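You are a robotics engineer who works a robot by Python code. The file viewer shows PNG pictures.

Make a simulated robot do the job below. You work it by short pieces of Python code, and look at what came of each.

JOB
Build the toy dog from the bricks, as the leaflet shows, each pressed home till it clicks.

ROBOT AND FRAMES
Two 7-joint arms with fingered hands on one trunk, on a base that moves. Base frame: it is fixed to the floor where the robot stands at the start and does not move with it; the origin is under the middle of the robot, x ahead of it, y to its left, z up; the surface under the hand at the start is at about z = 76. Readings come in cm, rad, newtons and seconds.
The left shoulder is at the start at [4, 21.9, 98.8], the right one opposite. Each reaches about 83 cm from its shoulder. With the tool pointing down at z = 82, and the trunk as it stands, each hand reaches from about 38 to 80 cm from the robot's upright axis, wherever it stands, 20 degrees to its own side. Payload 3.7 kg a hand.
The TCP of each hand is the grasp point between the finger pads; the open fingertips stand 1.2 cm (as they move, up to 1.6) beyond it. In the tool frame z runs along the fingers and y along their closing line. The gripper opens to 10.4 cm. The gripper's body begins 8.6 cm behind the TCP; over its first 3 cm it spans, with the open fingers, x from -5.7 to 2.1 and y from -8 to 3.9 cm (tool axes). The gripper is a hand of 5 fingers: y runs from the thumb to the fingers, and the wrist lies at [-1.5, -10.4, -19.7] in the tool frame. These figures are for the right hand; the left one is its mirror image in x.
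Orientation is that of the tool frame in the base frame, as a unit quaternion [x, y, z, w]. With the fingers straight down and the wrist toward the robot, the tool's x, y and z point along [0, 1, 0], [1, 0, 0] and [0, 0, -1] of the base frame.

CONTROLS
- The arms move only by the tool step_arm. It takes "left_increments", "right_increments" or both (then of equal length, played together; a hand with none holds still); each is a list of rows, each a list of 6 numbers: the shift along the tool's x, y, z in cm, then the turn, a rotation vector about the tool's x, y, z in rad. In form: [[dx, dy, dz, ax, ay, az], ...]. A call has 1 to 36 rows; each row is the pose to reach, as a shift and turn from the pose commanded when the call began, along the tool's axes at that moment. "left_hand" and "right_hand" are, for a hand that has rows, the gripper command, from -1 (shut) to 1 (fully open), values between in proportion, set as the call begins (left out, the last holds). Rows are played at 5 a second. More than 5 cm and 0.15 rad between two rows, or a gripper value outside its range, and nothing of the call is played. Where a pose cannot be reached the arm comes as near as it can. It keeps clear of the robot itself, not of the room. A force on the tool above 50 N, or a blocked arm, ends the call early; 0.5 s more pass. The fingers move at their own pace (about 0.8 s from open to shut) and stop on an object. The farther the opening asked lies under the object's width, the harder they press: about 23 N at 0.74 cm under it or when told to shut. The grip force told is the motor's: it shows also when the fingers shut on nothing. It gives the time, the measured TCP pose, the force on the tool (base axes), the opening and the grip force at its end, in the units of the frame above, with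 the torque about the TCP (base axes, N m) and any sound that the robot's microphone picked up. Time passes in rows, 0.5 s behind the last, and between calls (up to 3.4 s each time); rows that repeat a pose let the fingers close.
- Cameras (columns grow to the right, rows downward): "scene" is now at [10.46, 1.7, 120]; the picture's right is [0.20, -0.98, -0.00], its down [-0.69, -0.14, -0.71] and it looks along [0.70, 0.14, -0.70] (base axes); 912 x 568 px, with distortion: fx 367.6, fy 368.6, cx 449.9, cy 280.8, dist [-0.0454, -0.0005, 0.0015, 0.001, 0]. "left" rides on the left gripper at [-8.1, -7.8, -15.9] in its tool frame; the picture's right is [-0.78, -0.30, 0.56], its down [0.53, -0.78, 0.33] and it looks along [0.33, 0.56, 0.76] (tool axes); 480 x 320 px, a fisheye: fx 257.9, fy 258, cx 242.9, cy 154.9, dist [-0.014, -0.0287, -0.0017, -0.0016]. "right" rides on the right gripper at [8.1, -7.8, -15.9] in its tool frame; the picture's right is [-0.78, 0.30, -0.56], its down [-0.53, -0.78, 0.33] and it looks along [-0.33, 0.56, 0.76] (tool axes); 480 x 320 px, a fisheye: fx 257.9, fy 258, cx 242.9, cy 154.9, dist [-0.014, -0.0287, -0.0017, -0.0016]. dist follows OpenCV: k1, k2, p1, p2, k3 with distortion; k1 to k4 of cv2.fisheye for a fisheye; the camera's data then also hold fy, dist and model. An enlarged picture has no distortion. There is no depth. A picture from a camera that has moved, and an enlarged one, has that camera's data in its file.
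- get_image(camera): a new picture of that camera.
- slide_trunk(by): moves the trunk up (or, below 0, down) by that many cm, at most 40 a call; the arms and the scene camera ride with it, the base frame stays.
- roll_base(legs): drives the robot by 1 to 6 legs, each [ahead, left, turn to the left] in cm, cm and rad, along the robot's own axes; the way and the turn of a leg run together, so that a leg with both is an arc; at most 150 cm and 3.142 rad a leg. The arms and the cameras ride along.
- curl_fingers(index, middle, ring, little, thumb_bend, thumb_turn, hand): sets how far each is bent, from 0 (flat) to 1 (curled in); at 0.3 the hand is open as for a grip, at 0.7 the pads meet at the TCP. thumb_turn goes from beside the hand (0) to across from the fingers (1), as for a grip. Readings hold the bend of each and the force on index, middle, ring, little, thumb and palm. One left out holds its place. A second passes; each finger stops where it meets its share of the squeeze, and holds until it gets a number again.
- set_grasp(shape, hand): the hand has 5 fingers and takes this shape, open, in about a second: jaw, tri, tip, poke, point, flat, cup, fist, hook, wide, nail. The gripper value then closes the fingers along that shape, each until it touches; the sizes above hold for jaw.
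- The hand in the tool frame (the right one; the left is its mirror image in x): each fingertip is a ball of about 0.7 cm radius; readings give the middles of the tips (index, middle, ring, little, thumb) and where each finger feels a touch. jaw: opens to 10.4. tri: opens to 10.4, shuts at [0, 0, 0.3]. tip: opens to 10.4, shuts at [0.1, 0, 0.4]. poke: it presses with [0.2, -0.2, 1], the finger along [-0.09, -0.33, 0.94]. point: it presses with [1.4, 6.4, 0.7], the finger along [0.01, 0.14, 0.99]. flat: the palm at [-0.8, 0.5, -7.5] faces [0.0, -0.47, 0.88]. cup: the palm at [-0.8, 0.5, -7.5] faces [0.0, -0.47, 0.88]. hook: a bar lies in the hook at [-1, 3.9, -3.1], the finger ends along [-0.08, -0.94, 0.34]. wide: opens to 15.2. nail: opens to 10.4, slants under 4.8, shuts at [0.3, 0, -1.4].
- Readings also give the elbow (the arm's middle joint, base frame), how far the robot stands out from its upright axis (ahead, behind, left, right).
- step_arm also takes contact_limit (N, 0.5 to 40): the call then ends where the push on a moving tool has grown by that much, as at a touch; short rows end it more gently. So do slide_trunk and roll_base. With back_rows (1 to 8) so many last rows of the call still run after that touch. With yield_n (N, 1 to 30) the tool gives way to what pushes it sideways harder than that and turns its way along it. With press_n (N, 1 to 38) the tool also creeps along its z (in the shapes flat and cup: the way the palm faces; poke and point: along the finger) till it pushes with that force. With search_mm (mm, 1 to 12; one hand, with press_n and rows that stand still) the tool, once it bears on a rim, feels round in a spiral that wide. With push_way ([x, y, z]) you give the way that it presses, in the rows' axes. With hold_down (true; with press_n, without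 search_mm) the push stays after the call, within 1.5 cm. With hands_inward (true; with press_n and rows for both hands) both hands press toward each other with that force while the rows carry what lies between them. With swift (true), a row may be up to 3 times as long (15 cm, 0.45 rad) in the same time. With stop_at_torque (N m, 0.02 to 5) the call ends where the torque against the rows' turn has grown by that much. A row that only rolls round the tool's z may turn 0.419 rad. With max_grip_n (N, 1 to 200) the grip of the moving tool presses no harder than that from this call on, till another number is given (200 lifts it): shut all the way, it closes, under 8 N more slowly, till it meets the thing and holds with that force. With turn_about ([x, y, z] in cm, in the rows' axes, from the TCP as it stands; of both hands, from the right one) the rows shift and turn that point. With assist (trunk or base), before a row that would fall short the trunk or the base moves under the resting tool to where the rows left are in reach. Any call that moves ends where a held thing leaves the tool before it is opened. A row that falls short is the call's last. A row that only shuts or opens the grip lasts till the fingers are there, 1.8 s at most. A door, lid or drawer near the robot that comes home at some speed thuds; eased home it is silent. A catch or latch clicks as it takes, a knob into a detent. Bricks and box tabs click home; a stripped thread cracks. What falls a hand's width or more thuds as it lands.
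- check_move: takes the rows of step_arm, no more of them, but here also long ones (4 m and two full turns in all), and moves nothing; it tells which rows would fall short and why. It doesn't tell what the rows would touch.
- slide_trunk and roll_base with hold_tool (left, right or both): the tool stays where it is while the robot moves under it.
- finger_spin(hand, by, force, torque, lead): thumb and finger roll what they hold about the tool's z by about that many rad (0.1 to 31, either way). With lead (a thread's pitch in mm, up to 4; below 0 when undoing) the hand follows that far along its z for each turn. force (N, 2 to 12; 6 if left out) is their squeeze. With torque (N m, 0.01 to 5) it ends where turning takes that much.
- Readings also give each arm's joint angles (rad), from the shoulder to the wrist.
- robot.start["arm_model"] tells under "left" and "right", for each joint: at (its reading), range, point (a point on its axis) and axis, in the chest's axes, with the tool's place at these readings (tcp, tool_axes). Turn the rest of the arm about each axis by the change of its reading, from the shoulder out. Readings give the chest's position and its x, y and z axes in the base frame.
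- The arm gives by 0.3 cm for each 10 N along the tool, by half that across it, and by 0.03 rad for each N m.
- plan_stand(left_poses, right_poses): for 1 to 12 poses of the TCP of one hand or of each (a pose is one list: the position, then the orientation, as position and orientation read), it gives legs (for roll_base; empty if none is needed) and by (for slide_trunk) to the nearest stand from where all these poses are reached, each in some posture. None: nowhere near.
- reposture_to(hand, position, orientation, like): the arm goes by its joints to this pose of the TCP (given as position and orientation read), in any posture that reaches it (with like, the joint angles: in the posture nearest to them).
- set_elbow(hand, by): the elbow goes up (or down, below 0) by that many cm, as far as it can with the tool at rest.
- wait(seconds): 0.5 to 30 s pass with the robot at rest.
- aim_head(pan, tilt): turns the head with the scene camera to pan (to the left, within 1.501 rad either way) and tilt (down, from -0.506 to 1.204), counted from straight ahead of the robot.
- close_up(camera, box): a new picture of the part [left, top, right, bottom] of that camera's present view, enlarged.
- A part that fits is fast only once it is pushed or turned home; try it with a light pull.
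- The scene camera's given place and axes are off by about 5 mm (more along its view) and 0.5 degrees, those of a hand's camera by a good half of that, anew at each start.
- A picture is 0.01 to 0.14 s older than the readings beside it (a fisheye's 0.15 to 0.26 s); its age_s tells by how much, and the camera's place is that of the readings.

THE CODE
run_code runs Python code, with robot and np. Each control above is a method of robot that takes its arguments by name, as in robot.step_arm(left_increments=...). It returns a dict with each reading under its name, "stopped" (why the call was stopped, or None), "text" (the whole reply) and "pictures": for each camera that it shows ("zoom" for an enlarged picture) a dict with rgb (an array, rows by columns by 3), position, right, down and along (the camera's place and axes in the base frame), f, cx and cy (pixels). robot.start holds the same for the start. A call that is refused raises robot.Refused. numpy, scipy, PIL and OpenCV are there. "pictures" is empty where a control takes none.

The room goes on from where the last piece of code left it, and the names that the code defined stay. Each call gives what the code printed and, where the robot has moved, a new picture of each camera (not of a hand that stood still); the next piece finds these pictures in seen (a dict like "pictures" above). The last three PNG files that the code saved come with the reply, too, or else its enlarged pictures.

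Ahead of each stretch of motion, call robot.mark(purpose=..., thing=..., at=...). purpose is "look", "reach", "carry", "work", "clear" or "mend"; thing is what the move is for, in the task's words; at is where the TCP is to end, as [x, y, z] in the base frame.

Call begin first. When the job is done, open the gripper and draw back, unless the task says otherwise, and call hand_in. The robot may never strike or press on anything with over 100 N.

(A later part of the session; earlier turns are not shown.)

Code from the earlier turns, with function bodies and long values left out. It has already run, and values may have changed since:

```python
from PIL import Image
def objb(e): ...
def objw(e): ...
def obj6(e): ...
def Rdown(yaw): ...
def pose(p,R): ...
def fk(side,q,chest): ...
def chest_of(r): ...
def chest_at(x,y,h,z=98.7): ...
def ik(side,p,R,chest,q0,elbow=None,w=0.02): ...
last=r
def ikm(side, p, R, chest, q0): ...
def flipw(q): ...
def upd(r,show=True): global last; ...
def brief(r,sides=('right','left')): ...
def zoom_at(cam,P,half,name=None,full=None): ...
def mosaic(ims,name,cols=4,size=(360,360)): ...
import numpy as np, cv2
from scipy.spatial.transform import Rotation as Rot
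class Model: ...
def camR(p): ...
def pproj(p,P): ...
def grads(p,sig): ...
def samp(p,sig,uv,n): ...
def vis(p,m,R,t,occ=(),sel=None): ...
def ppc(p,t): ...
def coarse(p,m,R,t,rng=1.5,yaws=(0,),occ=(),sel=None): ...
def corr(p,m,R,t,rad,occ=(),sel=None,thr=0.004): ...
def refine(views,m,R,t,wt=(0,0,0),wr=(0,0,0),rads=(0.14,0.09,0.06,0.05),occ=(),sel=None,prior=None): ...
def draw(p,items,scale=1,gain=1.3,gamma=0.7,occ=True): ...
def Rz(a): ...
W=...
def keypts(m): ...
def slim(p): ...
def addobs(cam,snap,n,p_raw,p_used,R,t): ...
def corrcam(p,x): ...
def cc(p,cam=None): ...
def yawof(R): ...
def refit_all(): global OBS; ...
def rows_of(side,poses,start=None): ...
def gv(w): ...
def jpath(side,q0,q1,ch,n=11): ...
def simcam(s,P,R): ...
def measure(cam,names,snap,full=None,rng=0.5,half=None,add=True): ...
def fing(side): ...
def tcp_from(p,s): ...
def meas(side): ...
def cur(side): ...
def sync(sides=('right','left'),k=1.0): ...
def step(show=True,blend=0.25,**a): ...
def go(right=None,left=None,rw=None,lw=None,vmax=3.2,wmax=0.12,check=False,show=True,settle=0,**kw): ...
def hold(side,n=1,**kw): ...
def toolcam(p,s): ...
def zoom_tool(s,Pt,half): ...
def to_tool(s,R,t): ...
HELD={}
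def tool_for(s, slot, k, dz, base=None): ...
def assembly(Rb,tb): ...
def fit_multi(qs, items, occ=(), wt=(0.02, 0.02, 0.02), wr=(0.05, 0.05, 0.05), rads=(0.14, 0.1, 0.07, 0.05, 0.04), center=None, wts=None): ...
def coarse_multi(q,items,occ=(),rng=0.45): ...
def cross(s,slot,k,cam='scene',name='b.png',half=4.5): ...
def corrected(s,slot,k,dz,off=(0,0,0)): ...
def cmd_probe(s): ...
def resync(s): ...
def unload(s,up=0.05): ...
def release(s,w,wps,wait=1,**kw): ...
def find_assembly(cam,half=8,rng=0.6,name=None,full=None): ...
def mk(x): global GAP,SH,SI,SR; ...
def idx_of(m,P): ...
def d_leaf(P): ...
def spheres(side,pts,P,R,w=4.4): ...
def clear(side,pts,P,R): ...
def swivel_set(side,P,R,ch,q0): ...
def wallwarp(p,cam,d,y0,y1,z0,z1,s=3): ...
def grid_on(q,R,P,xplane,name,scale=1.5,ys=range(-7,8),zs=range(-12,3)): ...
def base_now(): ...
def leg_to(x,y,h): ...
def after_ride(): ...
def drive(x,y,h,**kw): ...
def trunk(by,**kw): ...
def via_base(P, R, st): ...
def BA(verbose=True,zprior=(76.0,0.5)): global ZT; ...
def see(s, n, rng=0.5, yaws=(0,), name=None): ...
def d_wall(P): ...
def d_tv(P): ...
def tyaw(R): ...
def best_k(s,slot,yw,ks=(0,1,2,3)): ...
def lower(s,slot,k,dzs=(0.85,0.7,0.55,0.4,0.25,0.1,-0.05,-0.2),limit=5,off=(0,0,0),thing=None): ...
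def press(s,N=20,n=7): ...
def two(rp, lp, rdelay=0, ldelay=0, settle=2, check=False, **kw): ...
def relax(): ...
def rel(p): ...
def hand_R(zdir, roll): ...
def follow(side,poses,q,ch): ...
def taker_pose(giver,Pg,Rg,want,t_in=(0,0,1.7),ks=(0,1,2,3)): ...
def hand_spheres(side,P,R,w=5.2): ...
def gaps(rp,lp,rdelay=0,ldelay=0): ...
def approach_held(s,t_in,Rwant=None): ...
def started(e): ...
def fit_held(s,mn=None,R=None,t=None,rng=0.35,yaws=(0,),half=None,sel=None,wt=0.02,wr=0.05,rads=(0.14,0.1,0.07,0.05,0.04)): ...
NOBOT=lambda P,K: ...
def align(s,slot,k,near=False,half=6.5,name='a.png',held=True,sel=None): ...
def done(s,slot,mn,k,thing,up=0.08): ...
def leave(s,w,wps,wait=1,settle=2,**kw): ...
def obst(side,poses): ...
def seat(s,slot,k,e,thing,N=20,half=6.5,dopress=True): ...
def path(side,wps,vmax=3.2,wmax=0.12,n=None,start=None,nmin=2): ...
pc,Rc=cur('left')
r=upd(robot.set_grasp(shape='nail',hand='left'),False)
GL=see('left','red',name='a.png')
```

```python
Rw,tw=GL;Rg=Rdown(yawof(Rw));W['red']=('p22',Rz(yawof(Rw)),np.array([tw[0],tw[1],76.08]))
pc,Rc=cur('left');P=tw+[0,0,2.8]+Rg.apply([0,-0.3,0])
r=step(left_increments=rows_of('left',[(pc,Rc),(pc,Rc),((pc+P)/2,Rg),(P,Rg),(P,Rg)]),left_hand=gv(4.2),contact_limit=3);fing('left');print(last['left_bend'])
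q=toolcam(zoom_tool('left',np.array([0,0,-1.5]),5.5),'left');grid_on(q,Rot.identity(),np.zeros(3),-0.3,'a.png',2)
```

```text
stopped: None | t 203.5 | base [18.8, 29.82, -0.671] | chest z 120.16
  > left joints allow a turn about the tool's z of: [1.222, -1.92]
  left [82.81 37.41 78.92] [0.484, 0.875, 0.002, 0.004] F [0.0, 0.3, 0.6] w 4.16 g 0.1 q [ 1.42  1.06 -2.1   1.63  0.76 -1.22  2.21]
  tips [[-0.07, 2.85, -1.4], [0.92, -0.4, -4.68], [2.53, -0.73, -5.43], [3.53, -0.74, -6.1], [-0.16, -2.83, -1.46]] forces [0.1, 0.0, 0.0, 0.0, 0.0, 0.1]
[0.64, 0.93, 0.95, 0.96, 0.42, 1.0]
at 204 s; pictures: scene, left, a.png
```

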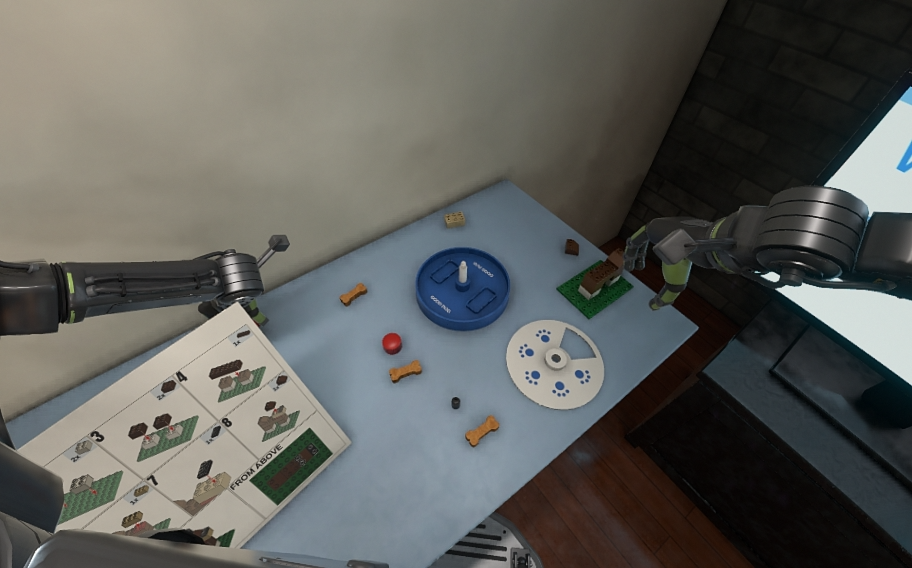

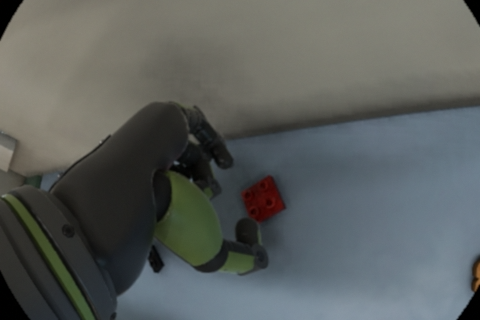

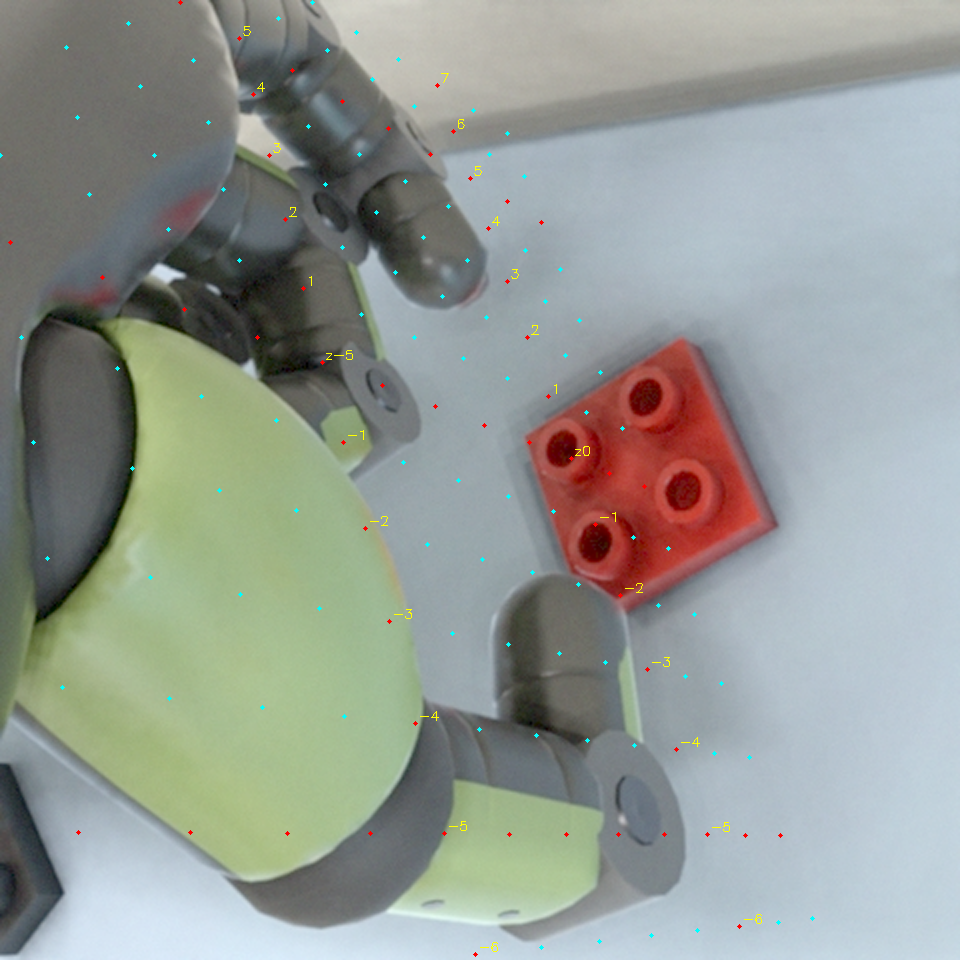

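```python
Rw,tw=see('left','red');Rg=Rdown(yawof(Rw));Pg=tw-Rg.apply([-0.2,0.1,0])
print(obst('left',[(Pg+[0,0,-0.7],Rg)]))
poses=[(Pg+[0,0,h],Rg) for h in (2.0,1.2,0.5,0.0,-0.3,-0.5,-0.65,-0.8,-0.95,-1.1)]
r=step(left_increments=rows_of('left',poses),contact_limit=2.5);resync('left');fing('left');print(last.get('left_touch'),cur('left')[0])
Rh,th=to_tool('left',Rw,tw);Image.fromarray(fit_held('left','p22',Rh,th,rng=0.5,half=4.2)).save('a.png')
```

```text
see red [83.34 37.61 75.81] d [ 0.11  0.03 -0.27] 32.0 {'n': 210, 'inl': 199, 'med': 0.004448641088498264}
{'spindle': 29.3, 'leaf': 3.1, 'wall': 1.5, 'tv': 96.9, 'table': 1.5, 'dog': 53.8}
stopped: stopped in row 9 (left hand): the force on the tool changed by as much as was asked; the commanded pose now lies on the row's line, as far along as the tool got | t 206.3 | base [18.79, 29.82, -0.671] | chest z 120.15
  > left joints allow a turn about the tool's z of: [2.793, -1.745]
  > stopped in row 9 (left hand): the force on the tool changed by as much as was asked; the commanded pose now lies on the row's line, as far along as the tool got
  left [82.93 37.71 75.39] [0.483, 0.875, 0.002, 0.002] F [-0.7, -0.7, 2.6] w 4.28 g 0.1 q [ 1.35  1.   -2.13  1.53  0.75 -1.14  2.25]
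  tips [[-0.07, 2.85, -1.4], [0.92, -0.4, -4.68], [2.53, -0.73, -5.43], [3.53, -0.74, -6.1], [-0.06, -2.96, -1.55]] forces [1.9, 0.1, 0.1, 0.1, 0.0, 0.1]
[[-0.53, 2.44, -0.65], None, None, None, None] [83.23 37.72 75.31]
held p22 [-0.09  0.07 -0.7 ] axis [ 0. -0. -1.] yaw 90.1 {'n': 205, 'inl': 195, 'med': 0.005522913304986465}
at 206 s; pictures: scene, left, a.png
```

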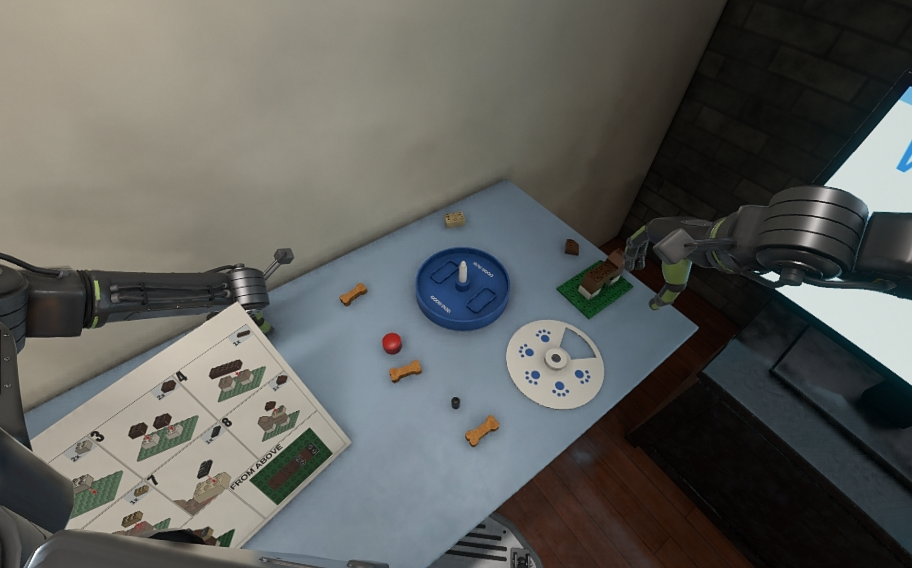

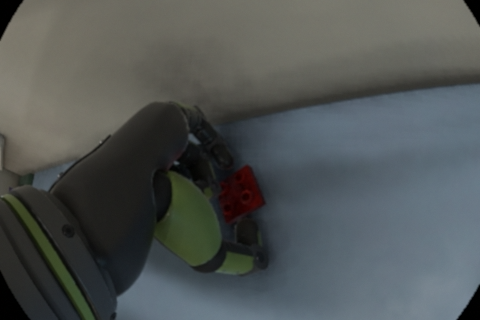

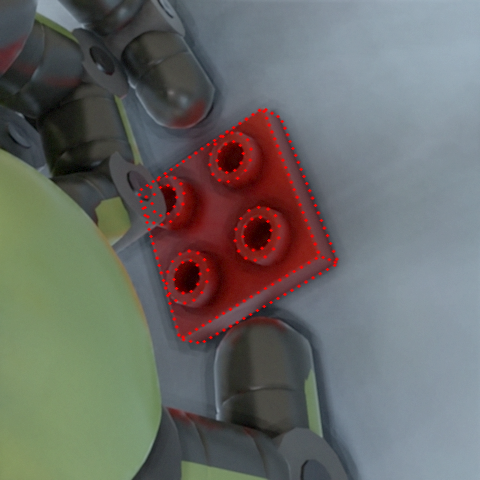

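```python
r=hold('left',3,left_hand=-1,max_grip_n=5,press_n=3);resync('left');fing('left');print(last.get('left_touch'),cur('left')[0])
Image.fromarray(fit_held('left',rng=0.4,half=3.4)).save('a.png')
```

```text
stopped: None | t 208.4 | base [18.79, 29.82, -0.671] | chest z 120.12
  > left joints allow a turn about the tool's z of: [2.793, -1.745]
  left [83.07 37.71 75.18] [0.484, 0.875, 0.0, 0.001] F [-0.1, 0.6, 3.5] w 2.73 g 5.2 q [ 1.35  1.   -2.13  1.53  0.75 -1.14  2.25]
  tips [[-0.19, 2.0, -1.38], [0.88, -0.27, -5.7], [2.5, -0.68, -6.26], [3.61, -0.66, -6.96], [-0.23, -2.17, -1.5]] forces [7.9, 0.0, 0.1, 0.0, 7.1, 0.0]
[[-0.08, 1.42, -1.08], None, None, None, [-0.01, -1.69, -1.0]] [83.13 37.71 75.2 ]
held p22 [-0.11  0.06 -0.73] axis [ 0.01 -0.   -1.  ] yaw 90.9 {'n': 209, 'inl': 191, 'med': 0.006344450128081471}
at 208 s; pictures: scene, left, a.png
```

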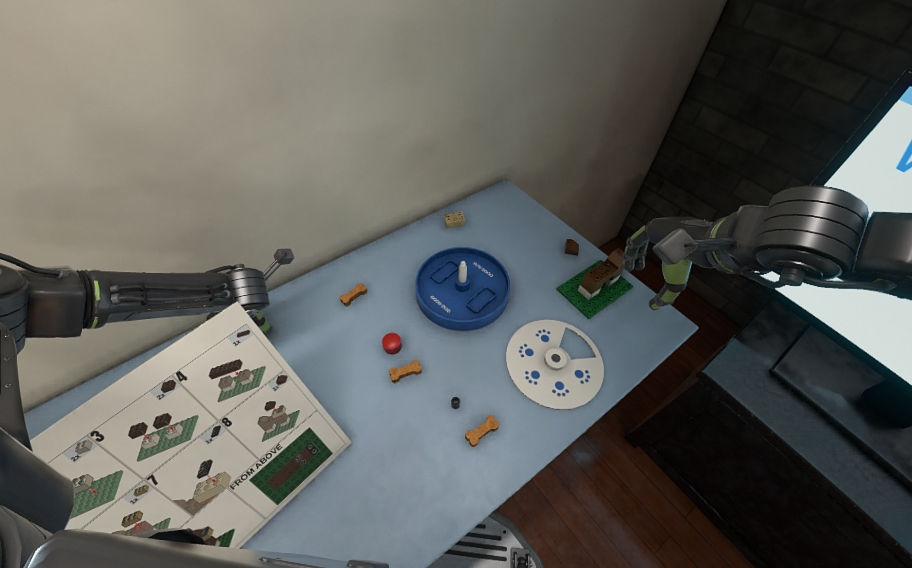

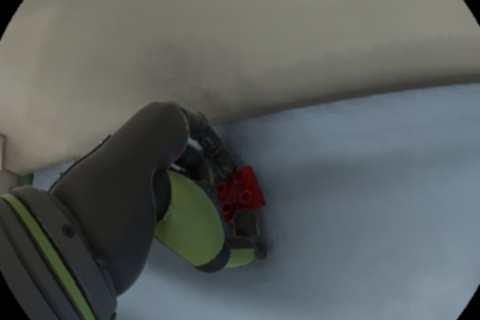

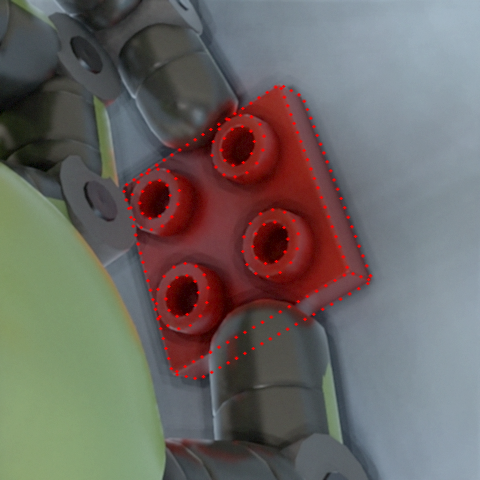

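```python
robot.mark(purpose='carry',thing='red 2x2 plate',at=[52,-26.4,81.8])
pc,Rc=cur('left')
r=step(left_increments=rows_of('left',[(pc+[0,0,h],Rc) for h in (0.5,1.3,2.1,2.6,2.6)]));fing('left');print(last.get('left_touch'))
Image.fromarray(fit_held('left',rng=0.4,half=3.4)).save('a.png')
```

```text
stopped: None | t 209.5 | base [18.8, 29.82, -0.671] | chest z 120.2
  > left joints allow a turn about the tool's z of: [1.222, -1.92]
  left [83.17 37.78 77.79] [0.485, 0.875, 0.0, 0.002] F [0.5, 0.8, 0.3] w 2.64 g 5.2 q [ 1.4   1.04 -2.11  1.59  0.76 -1.19  2.21]
  tips [[-0.19, 2.0, -1.38], [0.88, -0.27, -5.7], [2.49, -0.52, -6.35], [3.57, -0.63, -6.95], [-0.23, -2.17, -1.5]] forces [4.9, 0.0, 0.0, 0.0, 4.9, 0.0]
[[0.01, 1.5, -1.05], None, None, None, [0.01, -1.67, -0.92]]
held p22 [-0.07  0.1  -0.6 ] axis [-0.09 -0.01 -1.  ] yaw 90.0 {'n': 206, 'inl': 198, 'med': 0.004664334863588741}
at 210 s; pictures: scene, left, a.png
```

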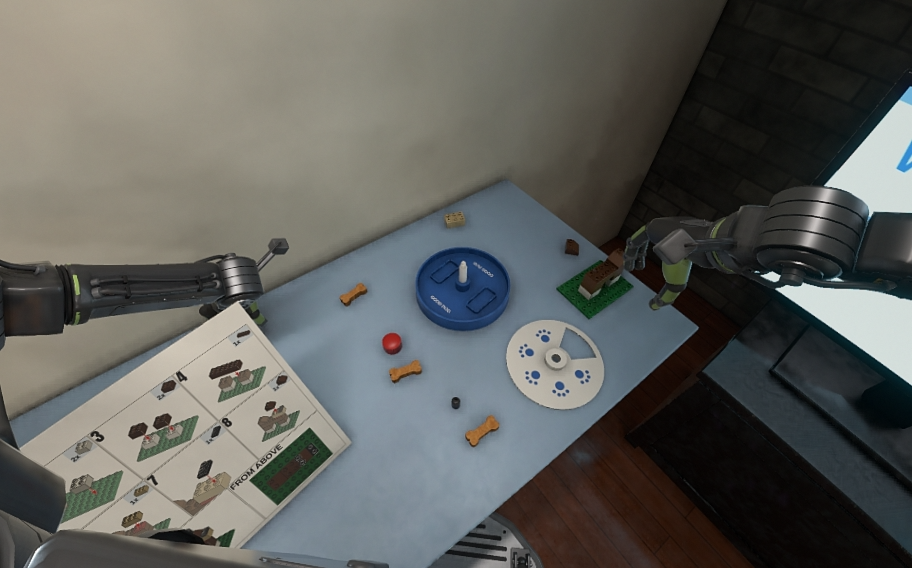

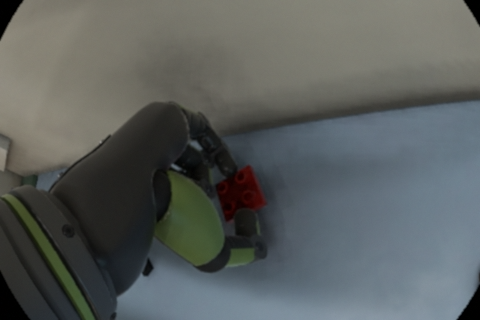

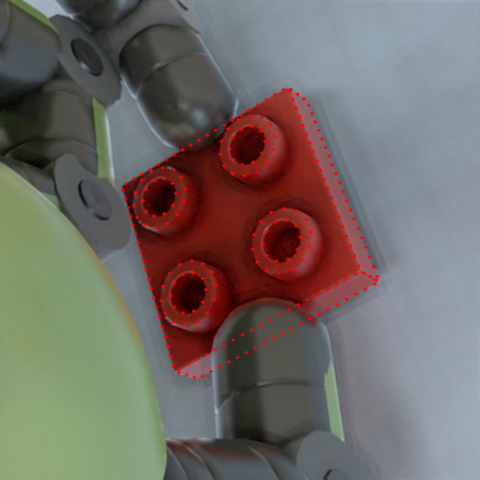

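```python
pc,Rc=cur('left')
r=go(left=[(pc+[-0.8,-1,8],Rc),(np.array([80,33,96]),Rc)],vmax=2.4);fing('left')
if not r['stopped']:
    fit_held('left',rng=0.4,half=3.4)
    r=drive(11.5,-6.5,-0.62);fing('left');print(d_tv(last['right_elbow'])-7)
    Image.fromarray(fit_held('left',rng=0.4,half=3.4)).save('a.png')
    Rb,tb,_=find_assembly('scene');W['base']=('base',Rb,tb)
```

```text
stopped: None | t 212.1 | base [18.8, 29.82, -0.671] | chest z 120.36
  > left joints allow a turn about the tool's z of: [4.363, -1.396]
  left [79.92 32.95 96.05] [0.485, 0.875, 0.001, 0.002] F [0.0, -0.1, 0.1] w 2.64 g 4.5 q [ 1.75  1.13 -1.94  1.92  0.99 -1.64  2.06]
  tips [[-0.19, 2.0, -1.38], [0.88, -0.27, -5.7], [2.49, -0.52, -6.35], [3.57, -0.63, -6.95], [-0.23, -2.17, -1.5]] forces [4.8, 0.0, 0.0, 0.0, 4.8, 0.0]
held p22 [-0.06  0.11 -0.58] axis [-0.1  -0.01 -0.99] yaw 90.0 {'n': 203, 'inl': 197, 'med': 0.004896136235555096}
stopped: None | t 215.1 | base [11.46, -6.35, -0.614] | chest z 120.34
  right [ 35.27 -50.94  99.96] [0.833, 0.554, -0.001, 0.0] F [-0.5, -0.6, 0.2] w 5.36 g 0.0 q [ 2.07  1.1  -2.18  2.19 -2.05  0.92 -2.09]
  left [72.39  0.14 96.01] [0.46, 0.888, 0.0, 0.001] F [-0.6, 0.0, -0.1] w 2.64 g 4.7 q [ 1.75  1.13 -1.94  1.92  0.99 -1.64  2.06]
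  tips [[-0.19, 2.0, -1.38], [0.88, -0.27, -5.7], [2.55, -0.54, -6.39], [3.57, -0.63, -6.95], [-0.23, -2.17, -1.5]] forces [5.2, 0.1, 0.1, 0.1, 5.3, 0.0]
[7.58]
held p22 [ 0.03  0.13 -0.48] axis [-0.15 -0.05 -0.99] yaw 92.4 {'n': 201, 'inl': 195, 'med': 0.004187057504151456}
scene base [ 51.99 -28.77  76.22] 92.73 {'n': 1893, 'inl': 1585, 'med': 0.0104}
at 215 s; pictures: scene, right, left, a.png
```

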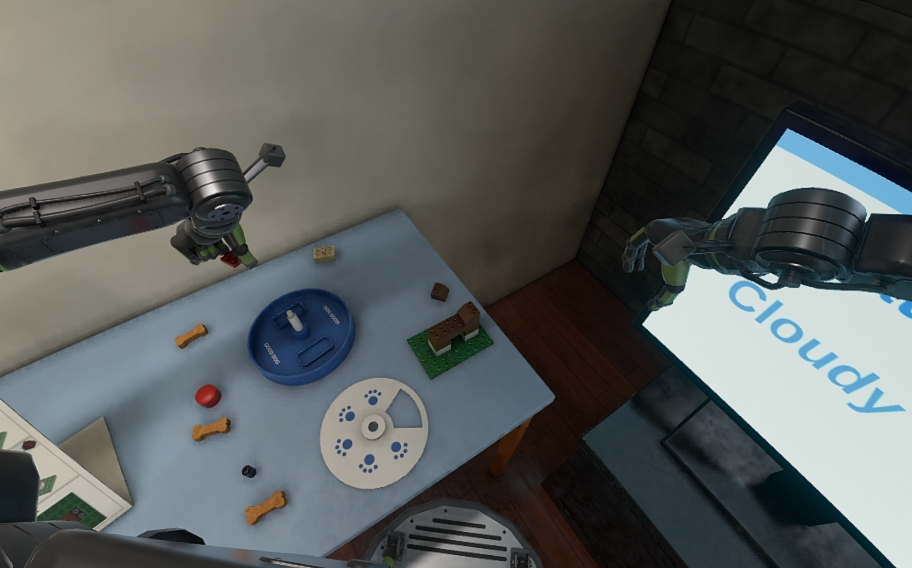

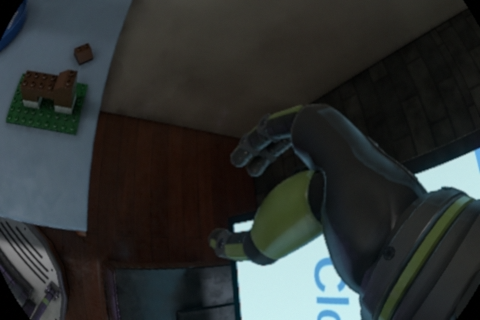

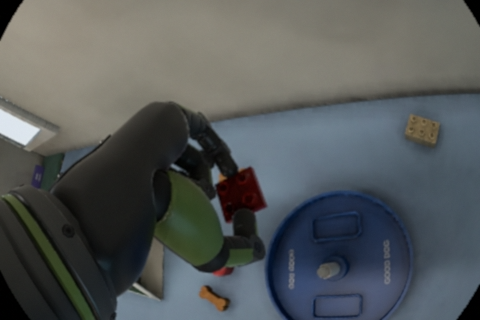

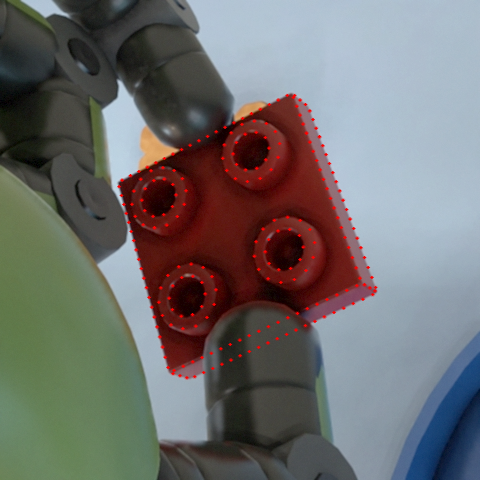

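```python
import inspect
im=fit_held('left',rng=0.3)
Image.fromarray(im).save('a.png')
p=robot.get_image(camera='scene')['pictures']['scene'];Image.fromarray(p['rgb']).save('s.png')
Rb,tb,q=find_assembly('scene',name='b.png')
print(cur('left')[0],np.degrees(tyaw(cur('left')[1])), last['left_opening'] if 'left_opening' in last else list(last))
```

```text
held p22 [ 0.02  0.12 -0.49] axis [-0.15 -0.06 -0.99] yaw 92.4 {'n': 201, 'inl': 193, 'med': 0.0033317500419824623}
scene base [ 51.99 -28.77  76.22] 92.72 {'n': 1896, 'inl': 1584, 'med': 0.0105}
[72.47  0.21 96.  ] 35.230105632427424 ['stopped', 'text', 'time', 'left_position', 'left_orientation', 'left_wrist_force', 'left_torque', 'left_gripper_width', 'left_gripper_force', 'left_shape', 'left_bend', 'left_finger forces', 'left_fingertips', 'left_joint angles', 'left_elbow', 'right_position', 'right_orientation', 'right_wrist_force', 'right_torque', 'right_gripper_width', 'right_gripper_force', 'right_shape', 'right_bend', 'right_finger forces', 'right_fingertips', 'right_joint angles', 'right_elbow', 'trunk travel left (down, up)', 'robot x, y, heading', 'stands out', 'chest position', 'chest axes', 'head pan, tilt', 'pictures', "left joints allow a turn about the tool's z of", "right joints allow a turn about the tool's z of", 'left_mean force', 'right_mean force', 'right_touch', 'stopped in row 6 (right hand)', 'heard', 'left_touch', 'stopped in row 4 (left hand)', 'stopped in row 7 (left hand)', 'stopped in row 6 (left hand)', 'stopped in row 5 (left hand)', 'stopped in row 10 (left hand)', 'stopped in row 9 (left hand)']
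at 215 s; pictures: a.png, s.png, b.png
```

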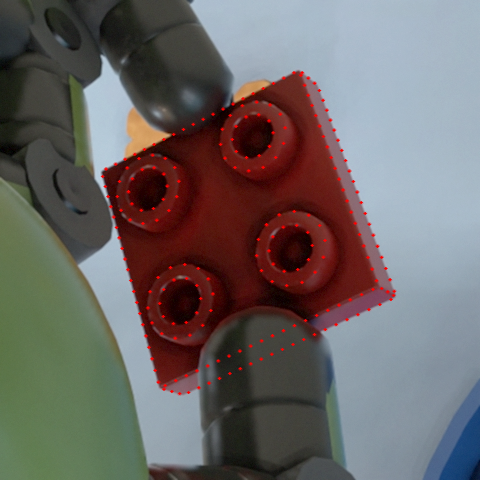

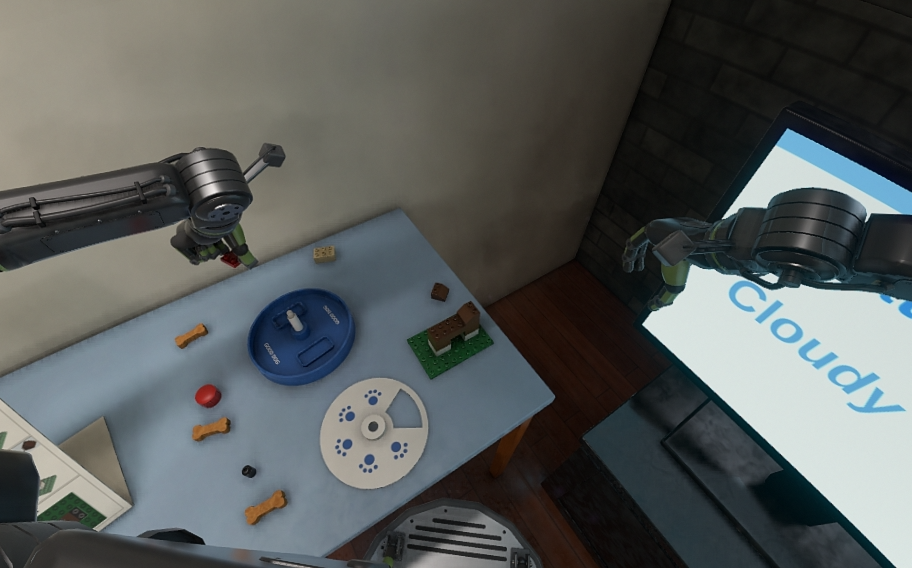

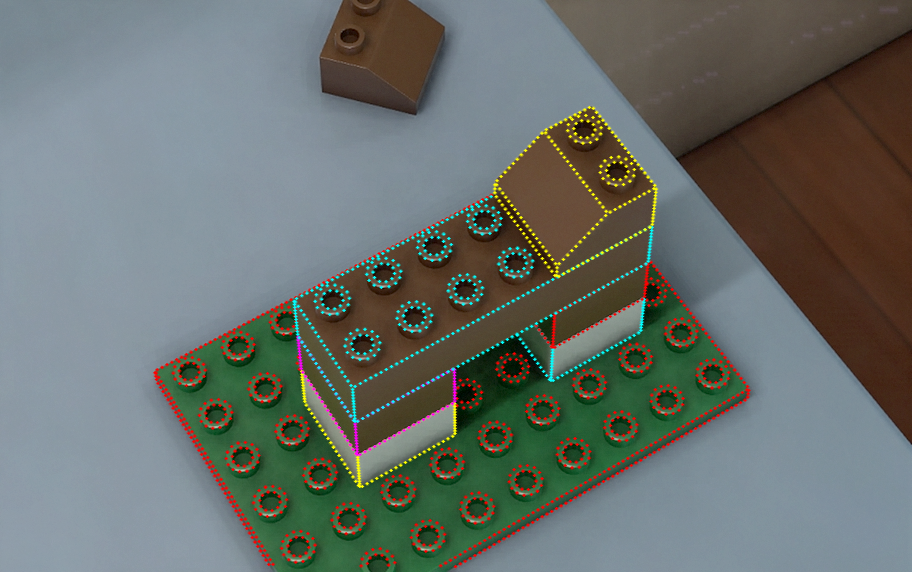

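```python
k=best_k('left','red',0.06);P1,R1=tool_for('left','red',k,1.3);print(k,P1,np.degrees(tyaw(R1)),R1.apply([0,0,1]))
P0,R0=cur('left')
from scipy.spatial.transform import Slerp
sl=Slerp([0,1],Rot.concatenate([R0,R1]))
wps=[(np.array([60,-15,93.5]),sl(0.7)),(P1+[0.3,0.8,3.0],R1),(P1,R1)]
ps=path('left',wps,vmax=2.2)
print(len(ps),obst('left',ps),gaps([],ps).min())
go(left=wps,vmax=2.2,check=True)
fing('left');print(last['left_gripper_width'],last['left_gripper_force'],last['left_fingertips'])
```

```text
3 [ 51.75 -26.48  83.4 ] 4.726037825444724 [-0.04 -0.15 -0.99]
Traceback (most recent call last):
  File "code118", line 8, in <module>
    print(len(ps),obst('left',ps),gaps([],ps).min())
                                  ~~~~^^^^^^^
  File "code77", line 9, in gaps
    a=hand_spheres('right',*R_[min(i,len(R_)-1)]);b=hand_spheres('left',*L_[min(i,len(L_)-1)])
                            ~~^^^^^^^^^^^^^^^^^^
IndexError: list index out of range
at 215 s; pictures: none, as the robot has not moved
```

```python
print(len(ps),obst('left',ps),gaps([cur('right')],ps).min())
go(left=wps,vmax=2.2,check=True)
fing('left');print(last['left_gripper_width'],last['left_gripper_force'],last['left_fingertips'])
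```

```text
19 {'spindle': 11.5, 'leaf': 18.2, 'wall': 15.1, 'tv': 32.0, 'table': 9.4, 'dog': 1.9} 14.5
19 rows; ['every row is in reach']
  tips [[-0.19, 2.0, -1.38], [0.88, -0.27, -5.7], [2.55, -0.54, -6.39], [3.57, -0.63, -6.95], [-0.23, -2.17, -1.5]] forces [5.2, 0.1, 0.1, 0.1, 5.3, 0.0]
2.64 4.7 [[-0.19, 2.0, -1.38], [0.88, -0.27, -5.7], [2.55, -0.54, -6.39], [3.57, -0.63, -6.95], [-0.23, -2.17, -1.5]]
at 215 s; pictures: scene
```

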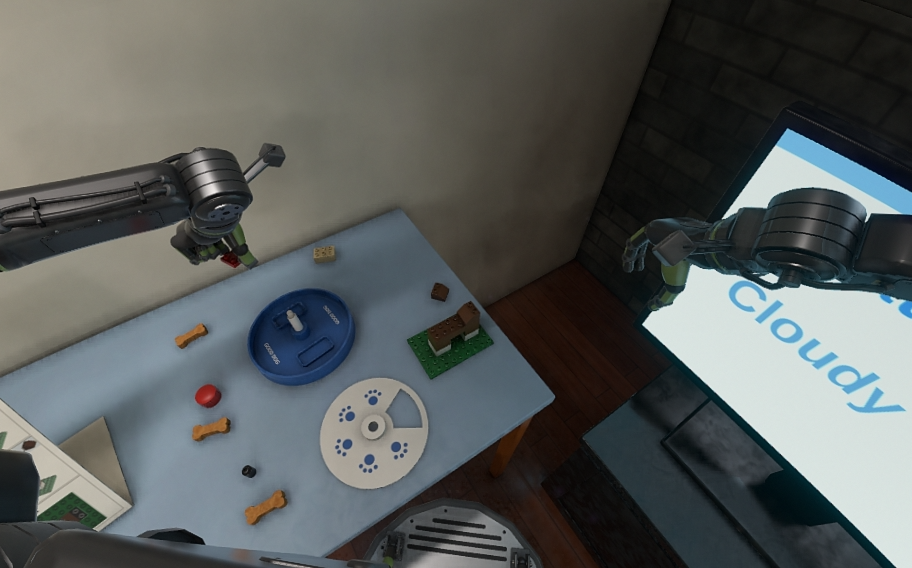

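```python
robot.mark(purpose='carry',thing='red 2x2 plate',at=tool_for('left','red',k,0)[0].tolist())
go(left=wps,vmax=2.2,settle=2)
e,er=align('left','red',k)
```

```text
stopped: None | t 220.2 | base [11.46, -6.35, -0.614] | chest z 120.55
  > left joints allow a turn about the tool's z of: [6.283, -1.047]
  left [ 51.76 -26.53  83.49] [0.673, 0.735, -0.072, 0.036] F [0.4, -0.8, 0.7] w 2.63 g 5.0 q [ 1.4   0.36 -1.97  1.89  0.74 -1.54  2.48]
held p22 [-0.04  0.1  -0.53] axis [-0.17 -0.04 -0.98] yaw 91.0 {'n': 200, 'inl': 187, 'med': 0.003890337199008562}
assembly {'n': 1004, 'inl': 671, 'med': 0.0166} base in world [ 52.22 -28.71  76.02] axis [-0. -0.  1.] 92.75
brick minus slot (dog frame) [-0.11  0.21  1.57] rot deg [ 1.25 -1.36  1.33]
at 220 s; pictures: scene, left, a.png
```

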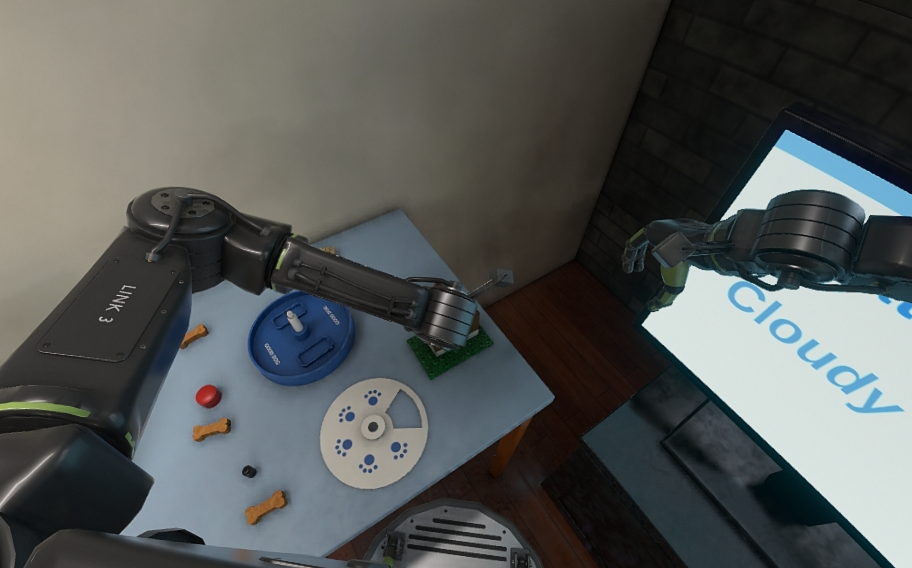

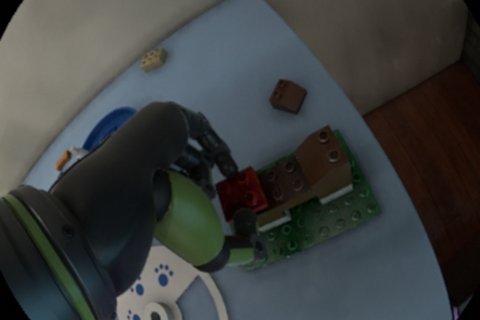

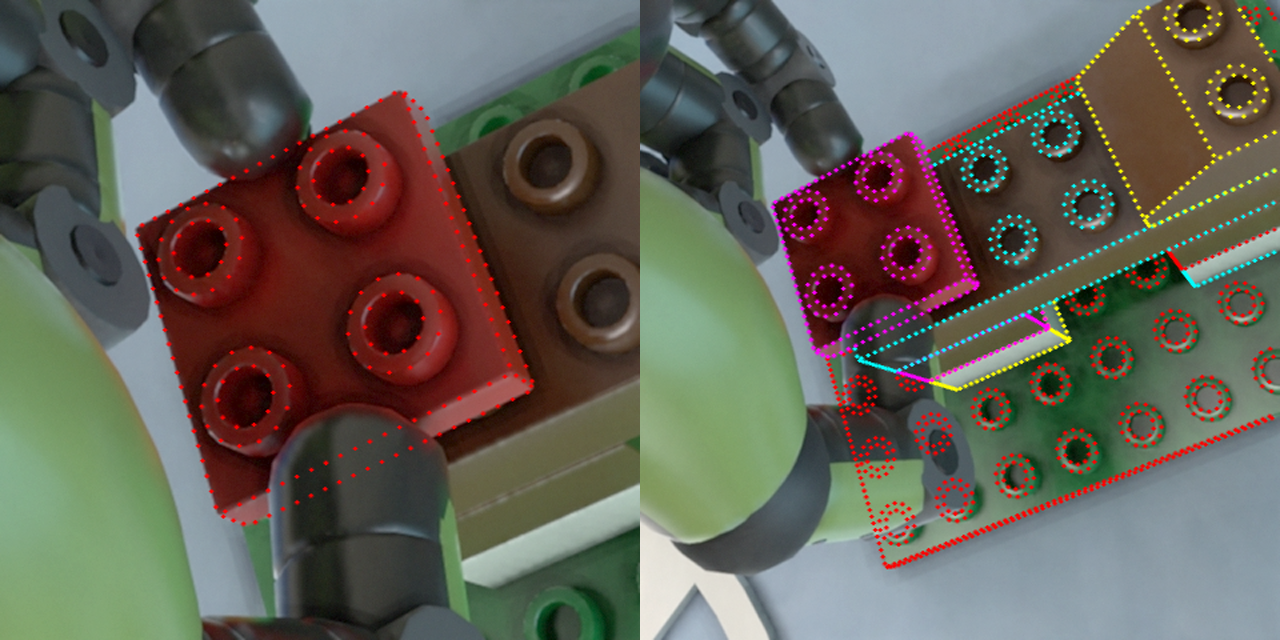

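```python
P,R=corrected('left','red',k,0.7,off=(0.2*e[0],0.2*e[1],0));go(left=[(P,R)],settle=2)
e,er=align('left','red',k)
```

```text
stopped: None | t 221.1 | base [11.46, -6.35, -0.614] | chest z 120.55
  > left joints allow a turn about the tool's z of: [6.283, -1.047]
  left [ 51.97 -26.32  82.68] [0.682, 0.726, -0.071, 0.05] F [-0.4, -1.2, -0.3] w 2.63 g 5.0 q [ 1.38  0.37 -1.99  1.89  0.68 -1.52  2.49]
held p22 [-0.05  0.09 -0.55] axis [-0.17 -0.04 -0.98] yaw 90.9 {'n': 201, 'inl': 190, 'med': 0.004214413217729387}
assembly {'n': 1047, 'inl': 720, 'med': 0.0158} base in world [ 52.17 -28.71  76.03] axis [-0.  0.  1.] 92.8
brick minus slot (dog frame) [-0.03 -0.02  0.74] rot deg [ 0.07 -0.3  -0.02]
at 221 s; pictures: scene, left, a.png
```

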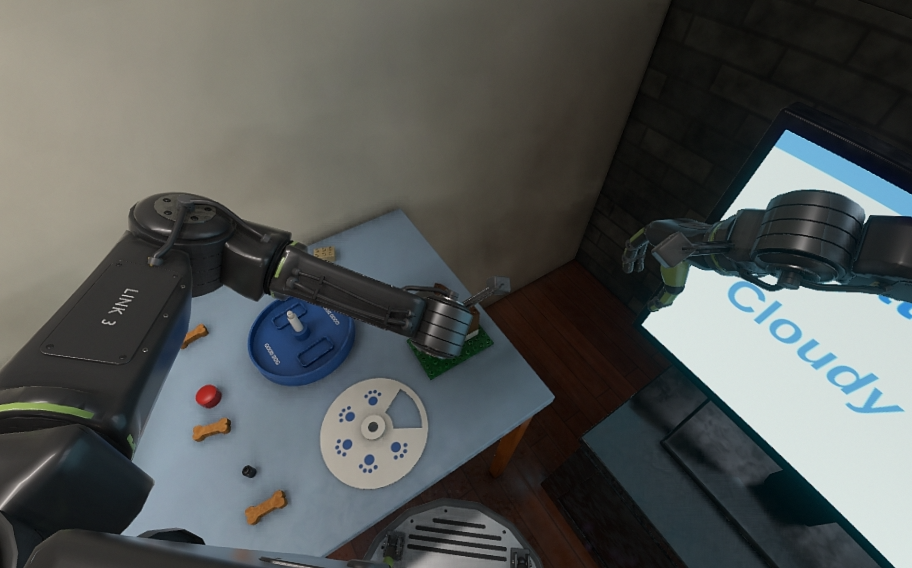

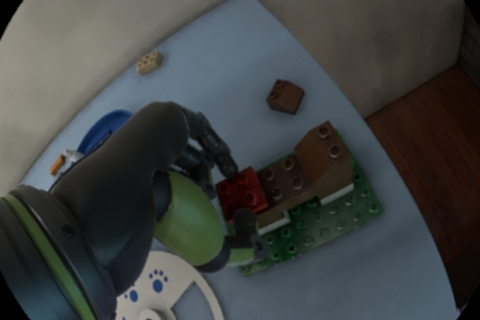

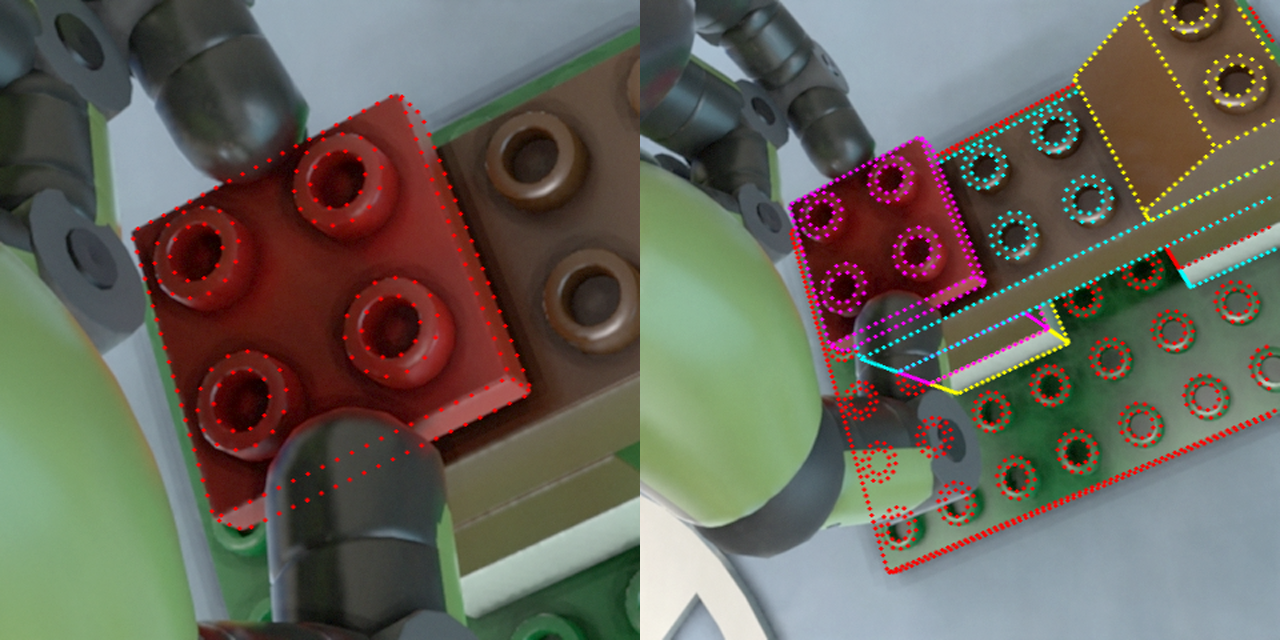

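```python
lower('left','red',k,dzs=(0.55,0.42,0.3,0.2,0.1,0.0),limit=3,off=(0.25*e[0],0.25*e[1],0),thing='red 2x2 plate')
e,er=align('left','red',k,near=True)
```

```text
stopped: stopped in row 5 (left hand): the force on the tool changed by as much as was asked; the commanded pose now lies on the row's line, as far along as the tool got | t 222.6 | base [11.46, -6.35, -0.614] | chest z 120.55
  > left joints allow a turn about the tool's z of: [6.283, -1.047]
  > stopped in row 5 (left hand): the force on the tool changed by as much as was asked; the commanded pose now lies on the row's line, as far along as the tool got
  left [ 51.97 -26.35  82.34] [0.682, 0.726, -0.071, 0.05] F [1.3, -0.8, -0.2] w 2.66 g 4.4 q [ 1.37  0.37 -1.99  1.88  0.67 -1.52  2.49]
  tips [[-0.19, 2.0, -1.38], [0.88, -0.27, -5.7], [2.55, -0.54, -6.39], [3.57, -0.63, -6.95], [-0.07, -2.18, -1.49]] forces [5.2, 0.1, 0.0, 0.1, 5.2, 0.0]
  torque [0.0, -0.01, 0.01]
held p22 [-0.03  0.08 -0.55] axis [-0.18 -0.05 -0.98] yaw 92.1 {'n': 171, 'inl': 165, 'med': 0.0037502559147221098}
assembly {'n': 1064, 'inl': 737, 'med': 0.0153} base in world [ 52.19 -28.65  76.05] axis [-0.  0.  1.] 92.55
brick minus slot (dog frame) [-0.02  0.02  0.42] rot deg [-0.59 -0.82 -0.75]
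at 223 s; pictures: scene, a.png
```

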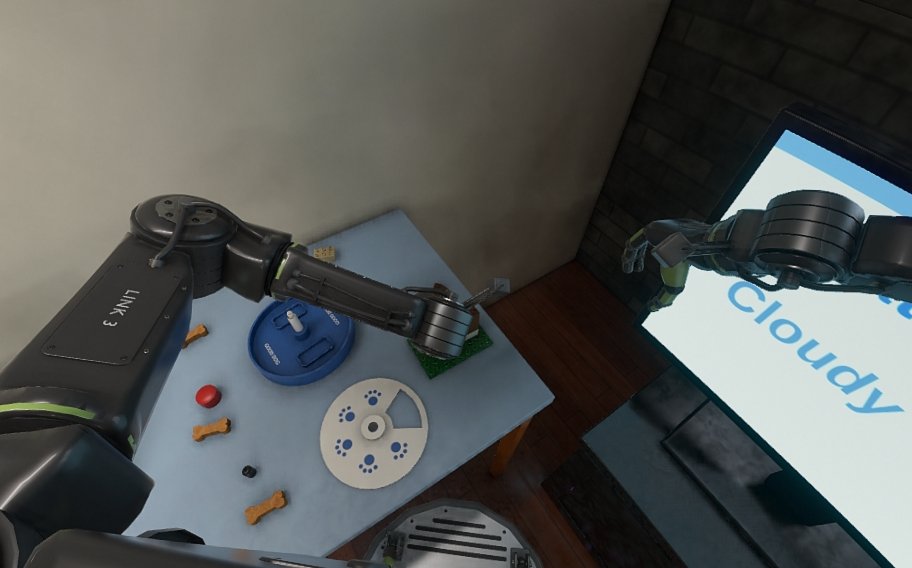

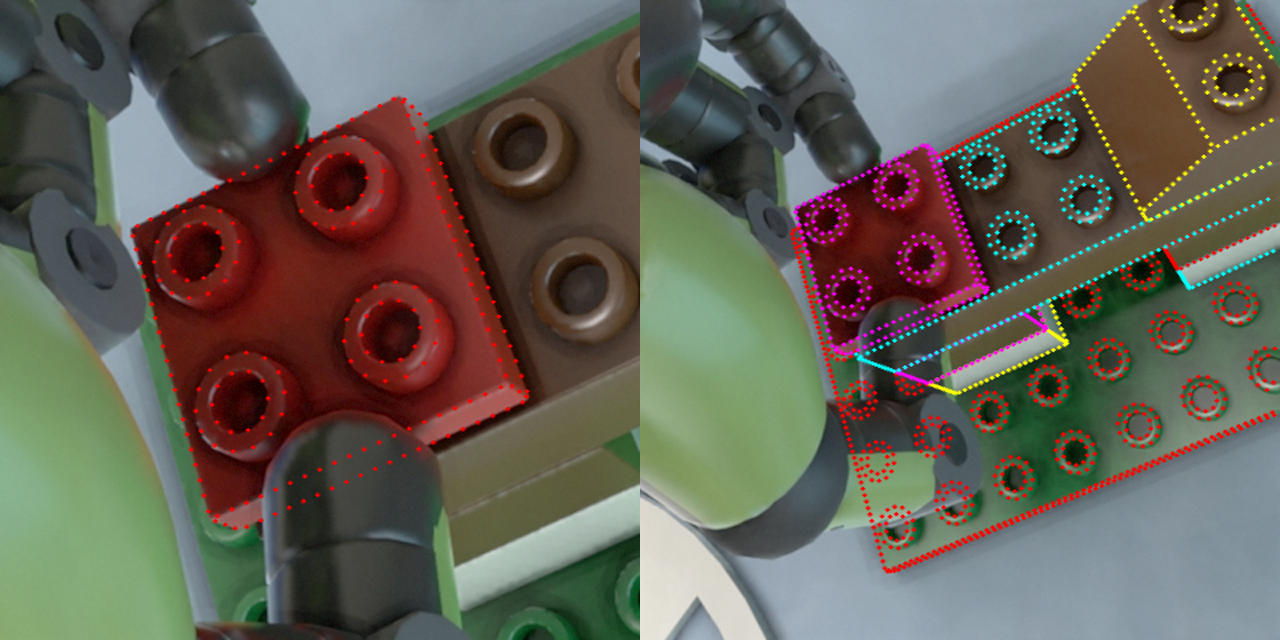

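```python
press('left',4,5)
e,er=align('left','red',k,near=True)
```

```text
stopped: None | t 223.7 | base [11.46, -6.35, -0.614] | chest z 120.57
  > left joints allow a turn about the tool's z of: [6.283, -1.047]
  left [ 51.96 -26.34  82.24] [0.682, 0.726, -0.072, 0.051] F [-1.6, 0.4, 4.3] w 2.68 g 4.8 q [ 1.37  0.37 -1.99  1.88  0.67 -1.52  2.49]
  tips [[-0.19, 2.0, -1.38], [0.88, -0.27, -5.7], [2.55, -0.54, -6.39], [3.57, -0.63, -6.95], [-0.07, -2.18, -1.49]] forces [6.2, 0.0, 0.0, 0.0, 7.9, 0.1]
  mean [-0.32, 0.37, 2.79] torque [-0.05, 0.03, 0.02]
held p22 [-0.04  0.09 -0.59] axis [-0.16 -0.05 -0.98] yaw 91.6 {'n': 172, 'inl': 166, 'med': 0.004536731635713309}
assembly {'n': 1052, 'inl': 721, 'med': 0.0174} base in world [ 52.2  -28.66  76.11] axis [-0.  0.  1.] 92.28
brick minus slot (dog frame) [-0.02  0.03  0.36] rot deg [-0.89  0.32 -0.03]
at 224 s; pictures: scene, a.png
```

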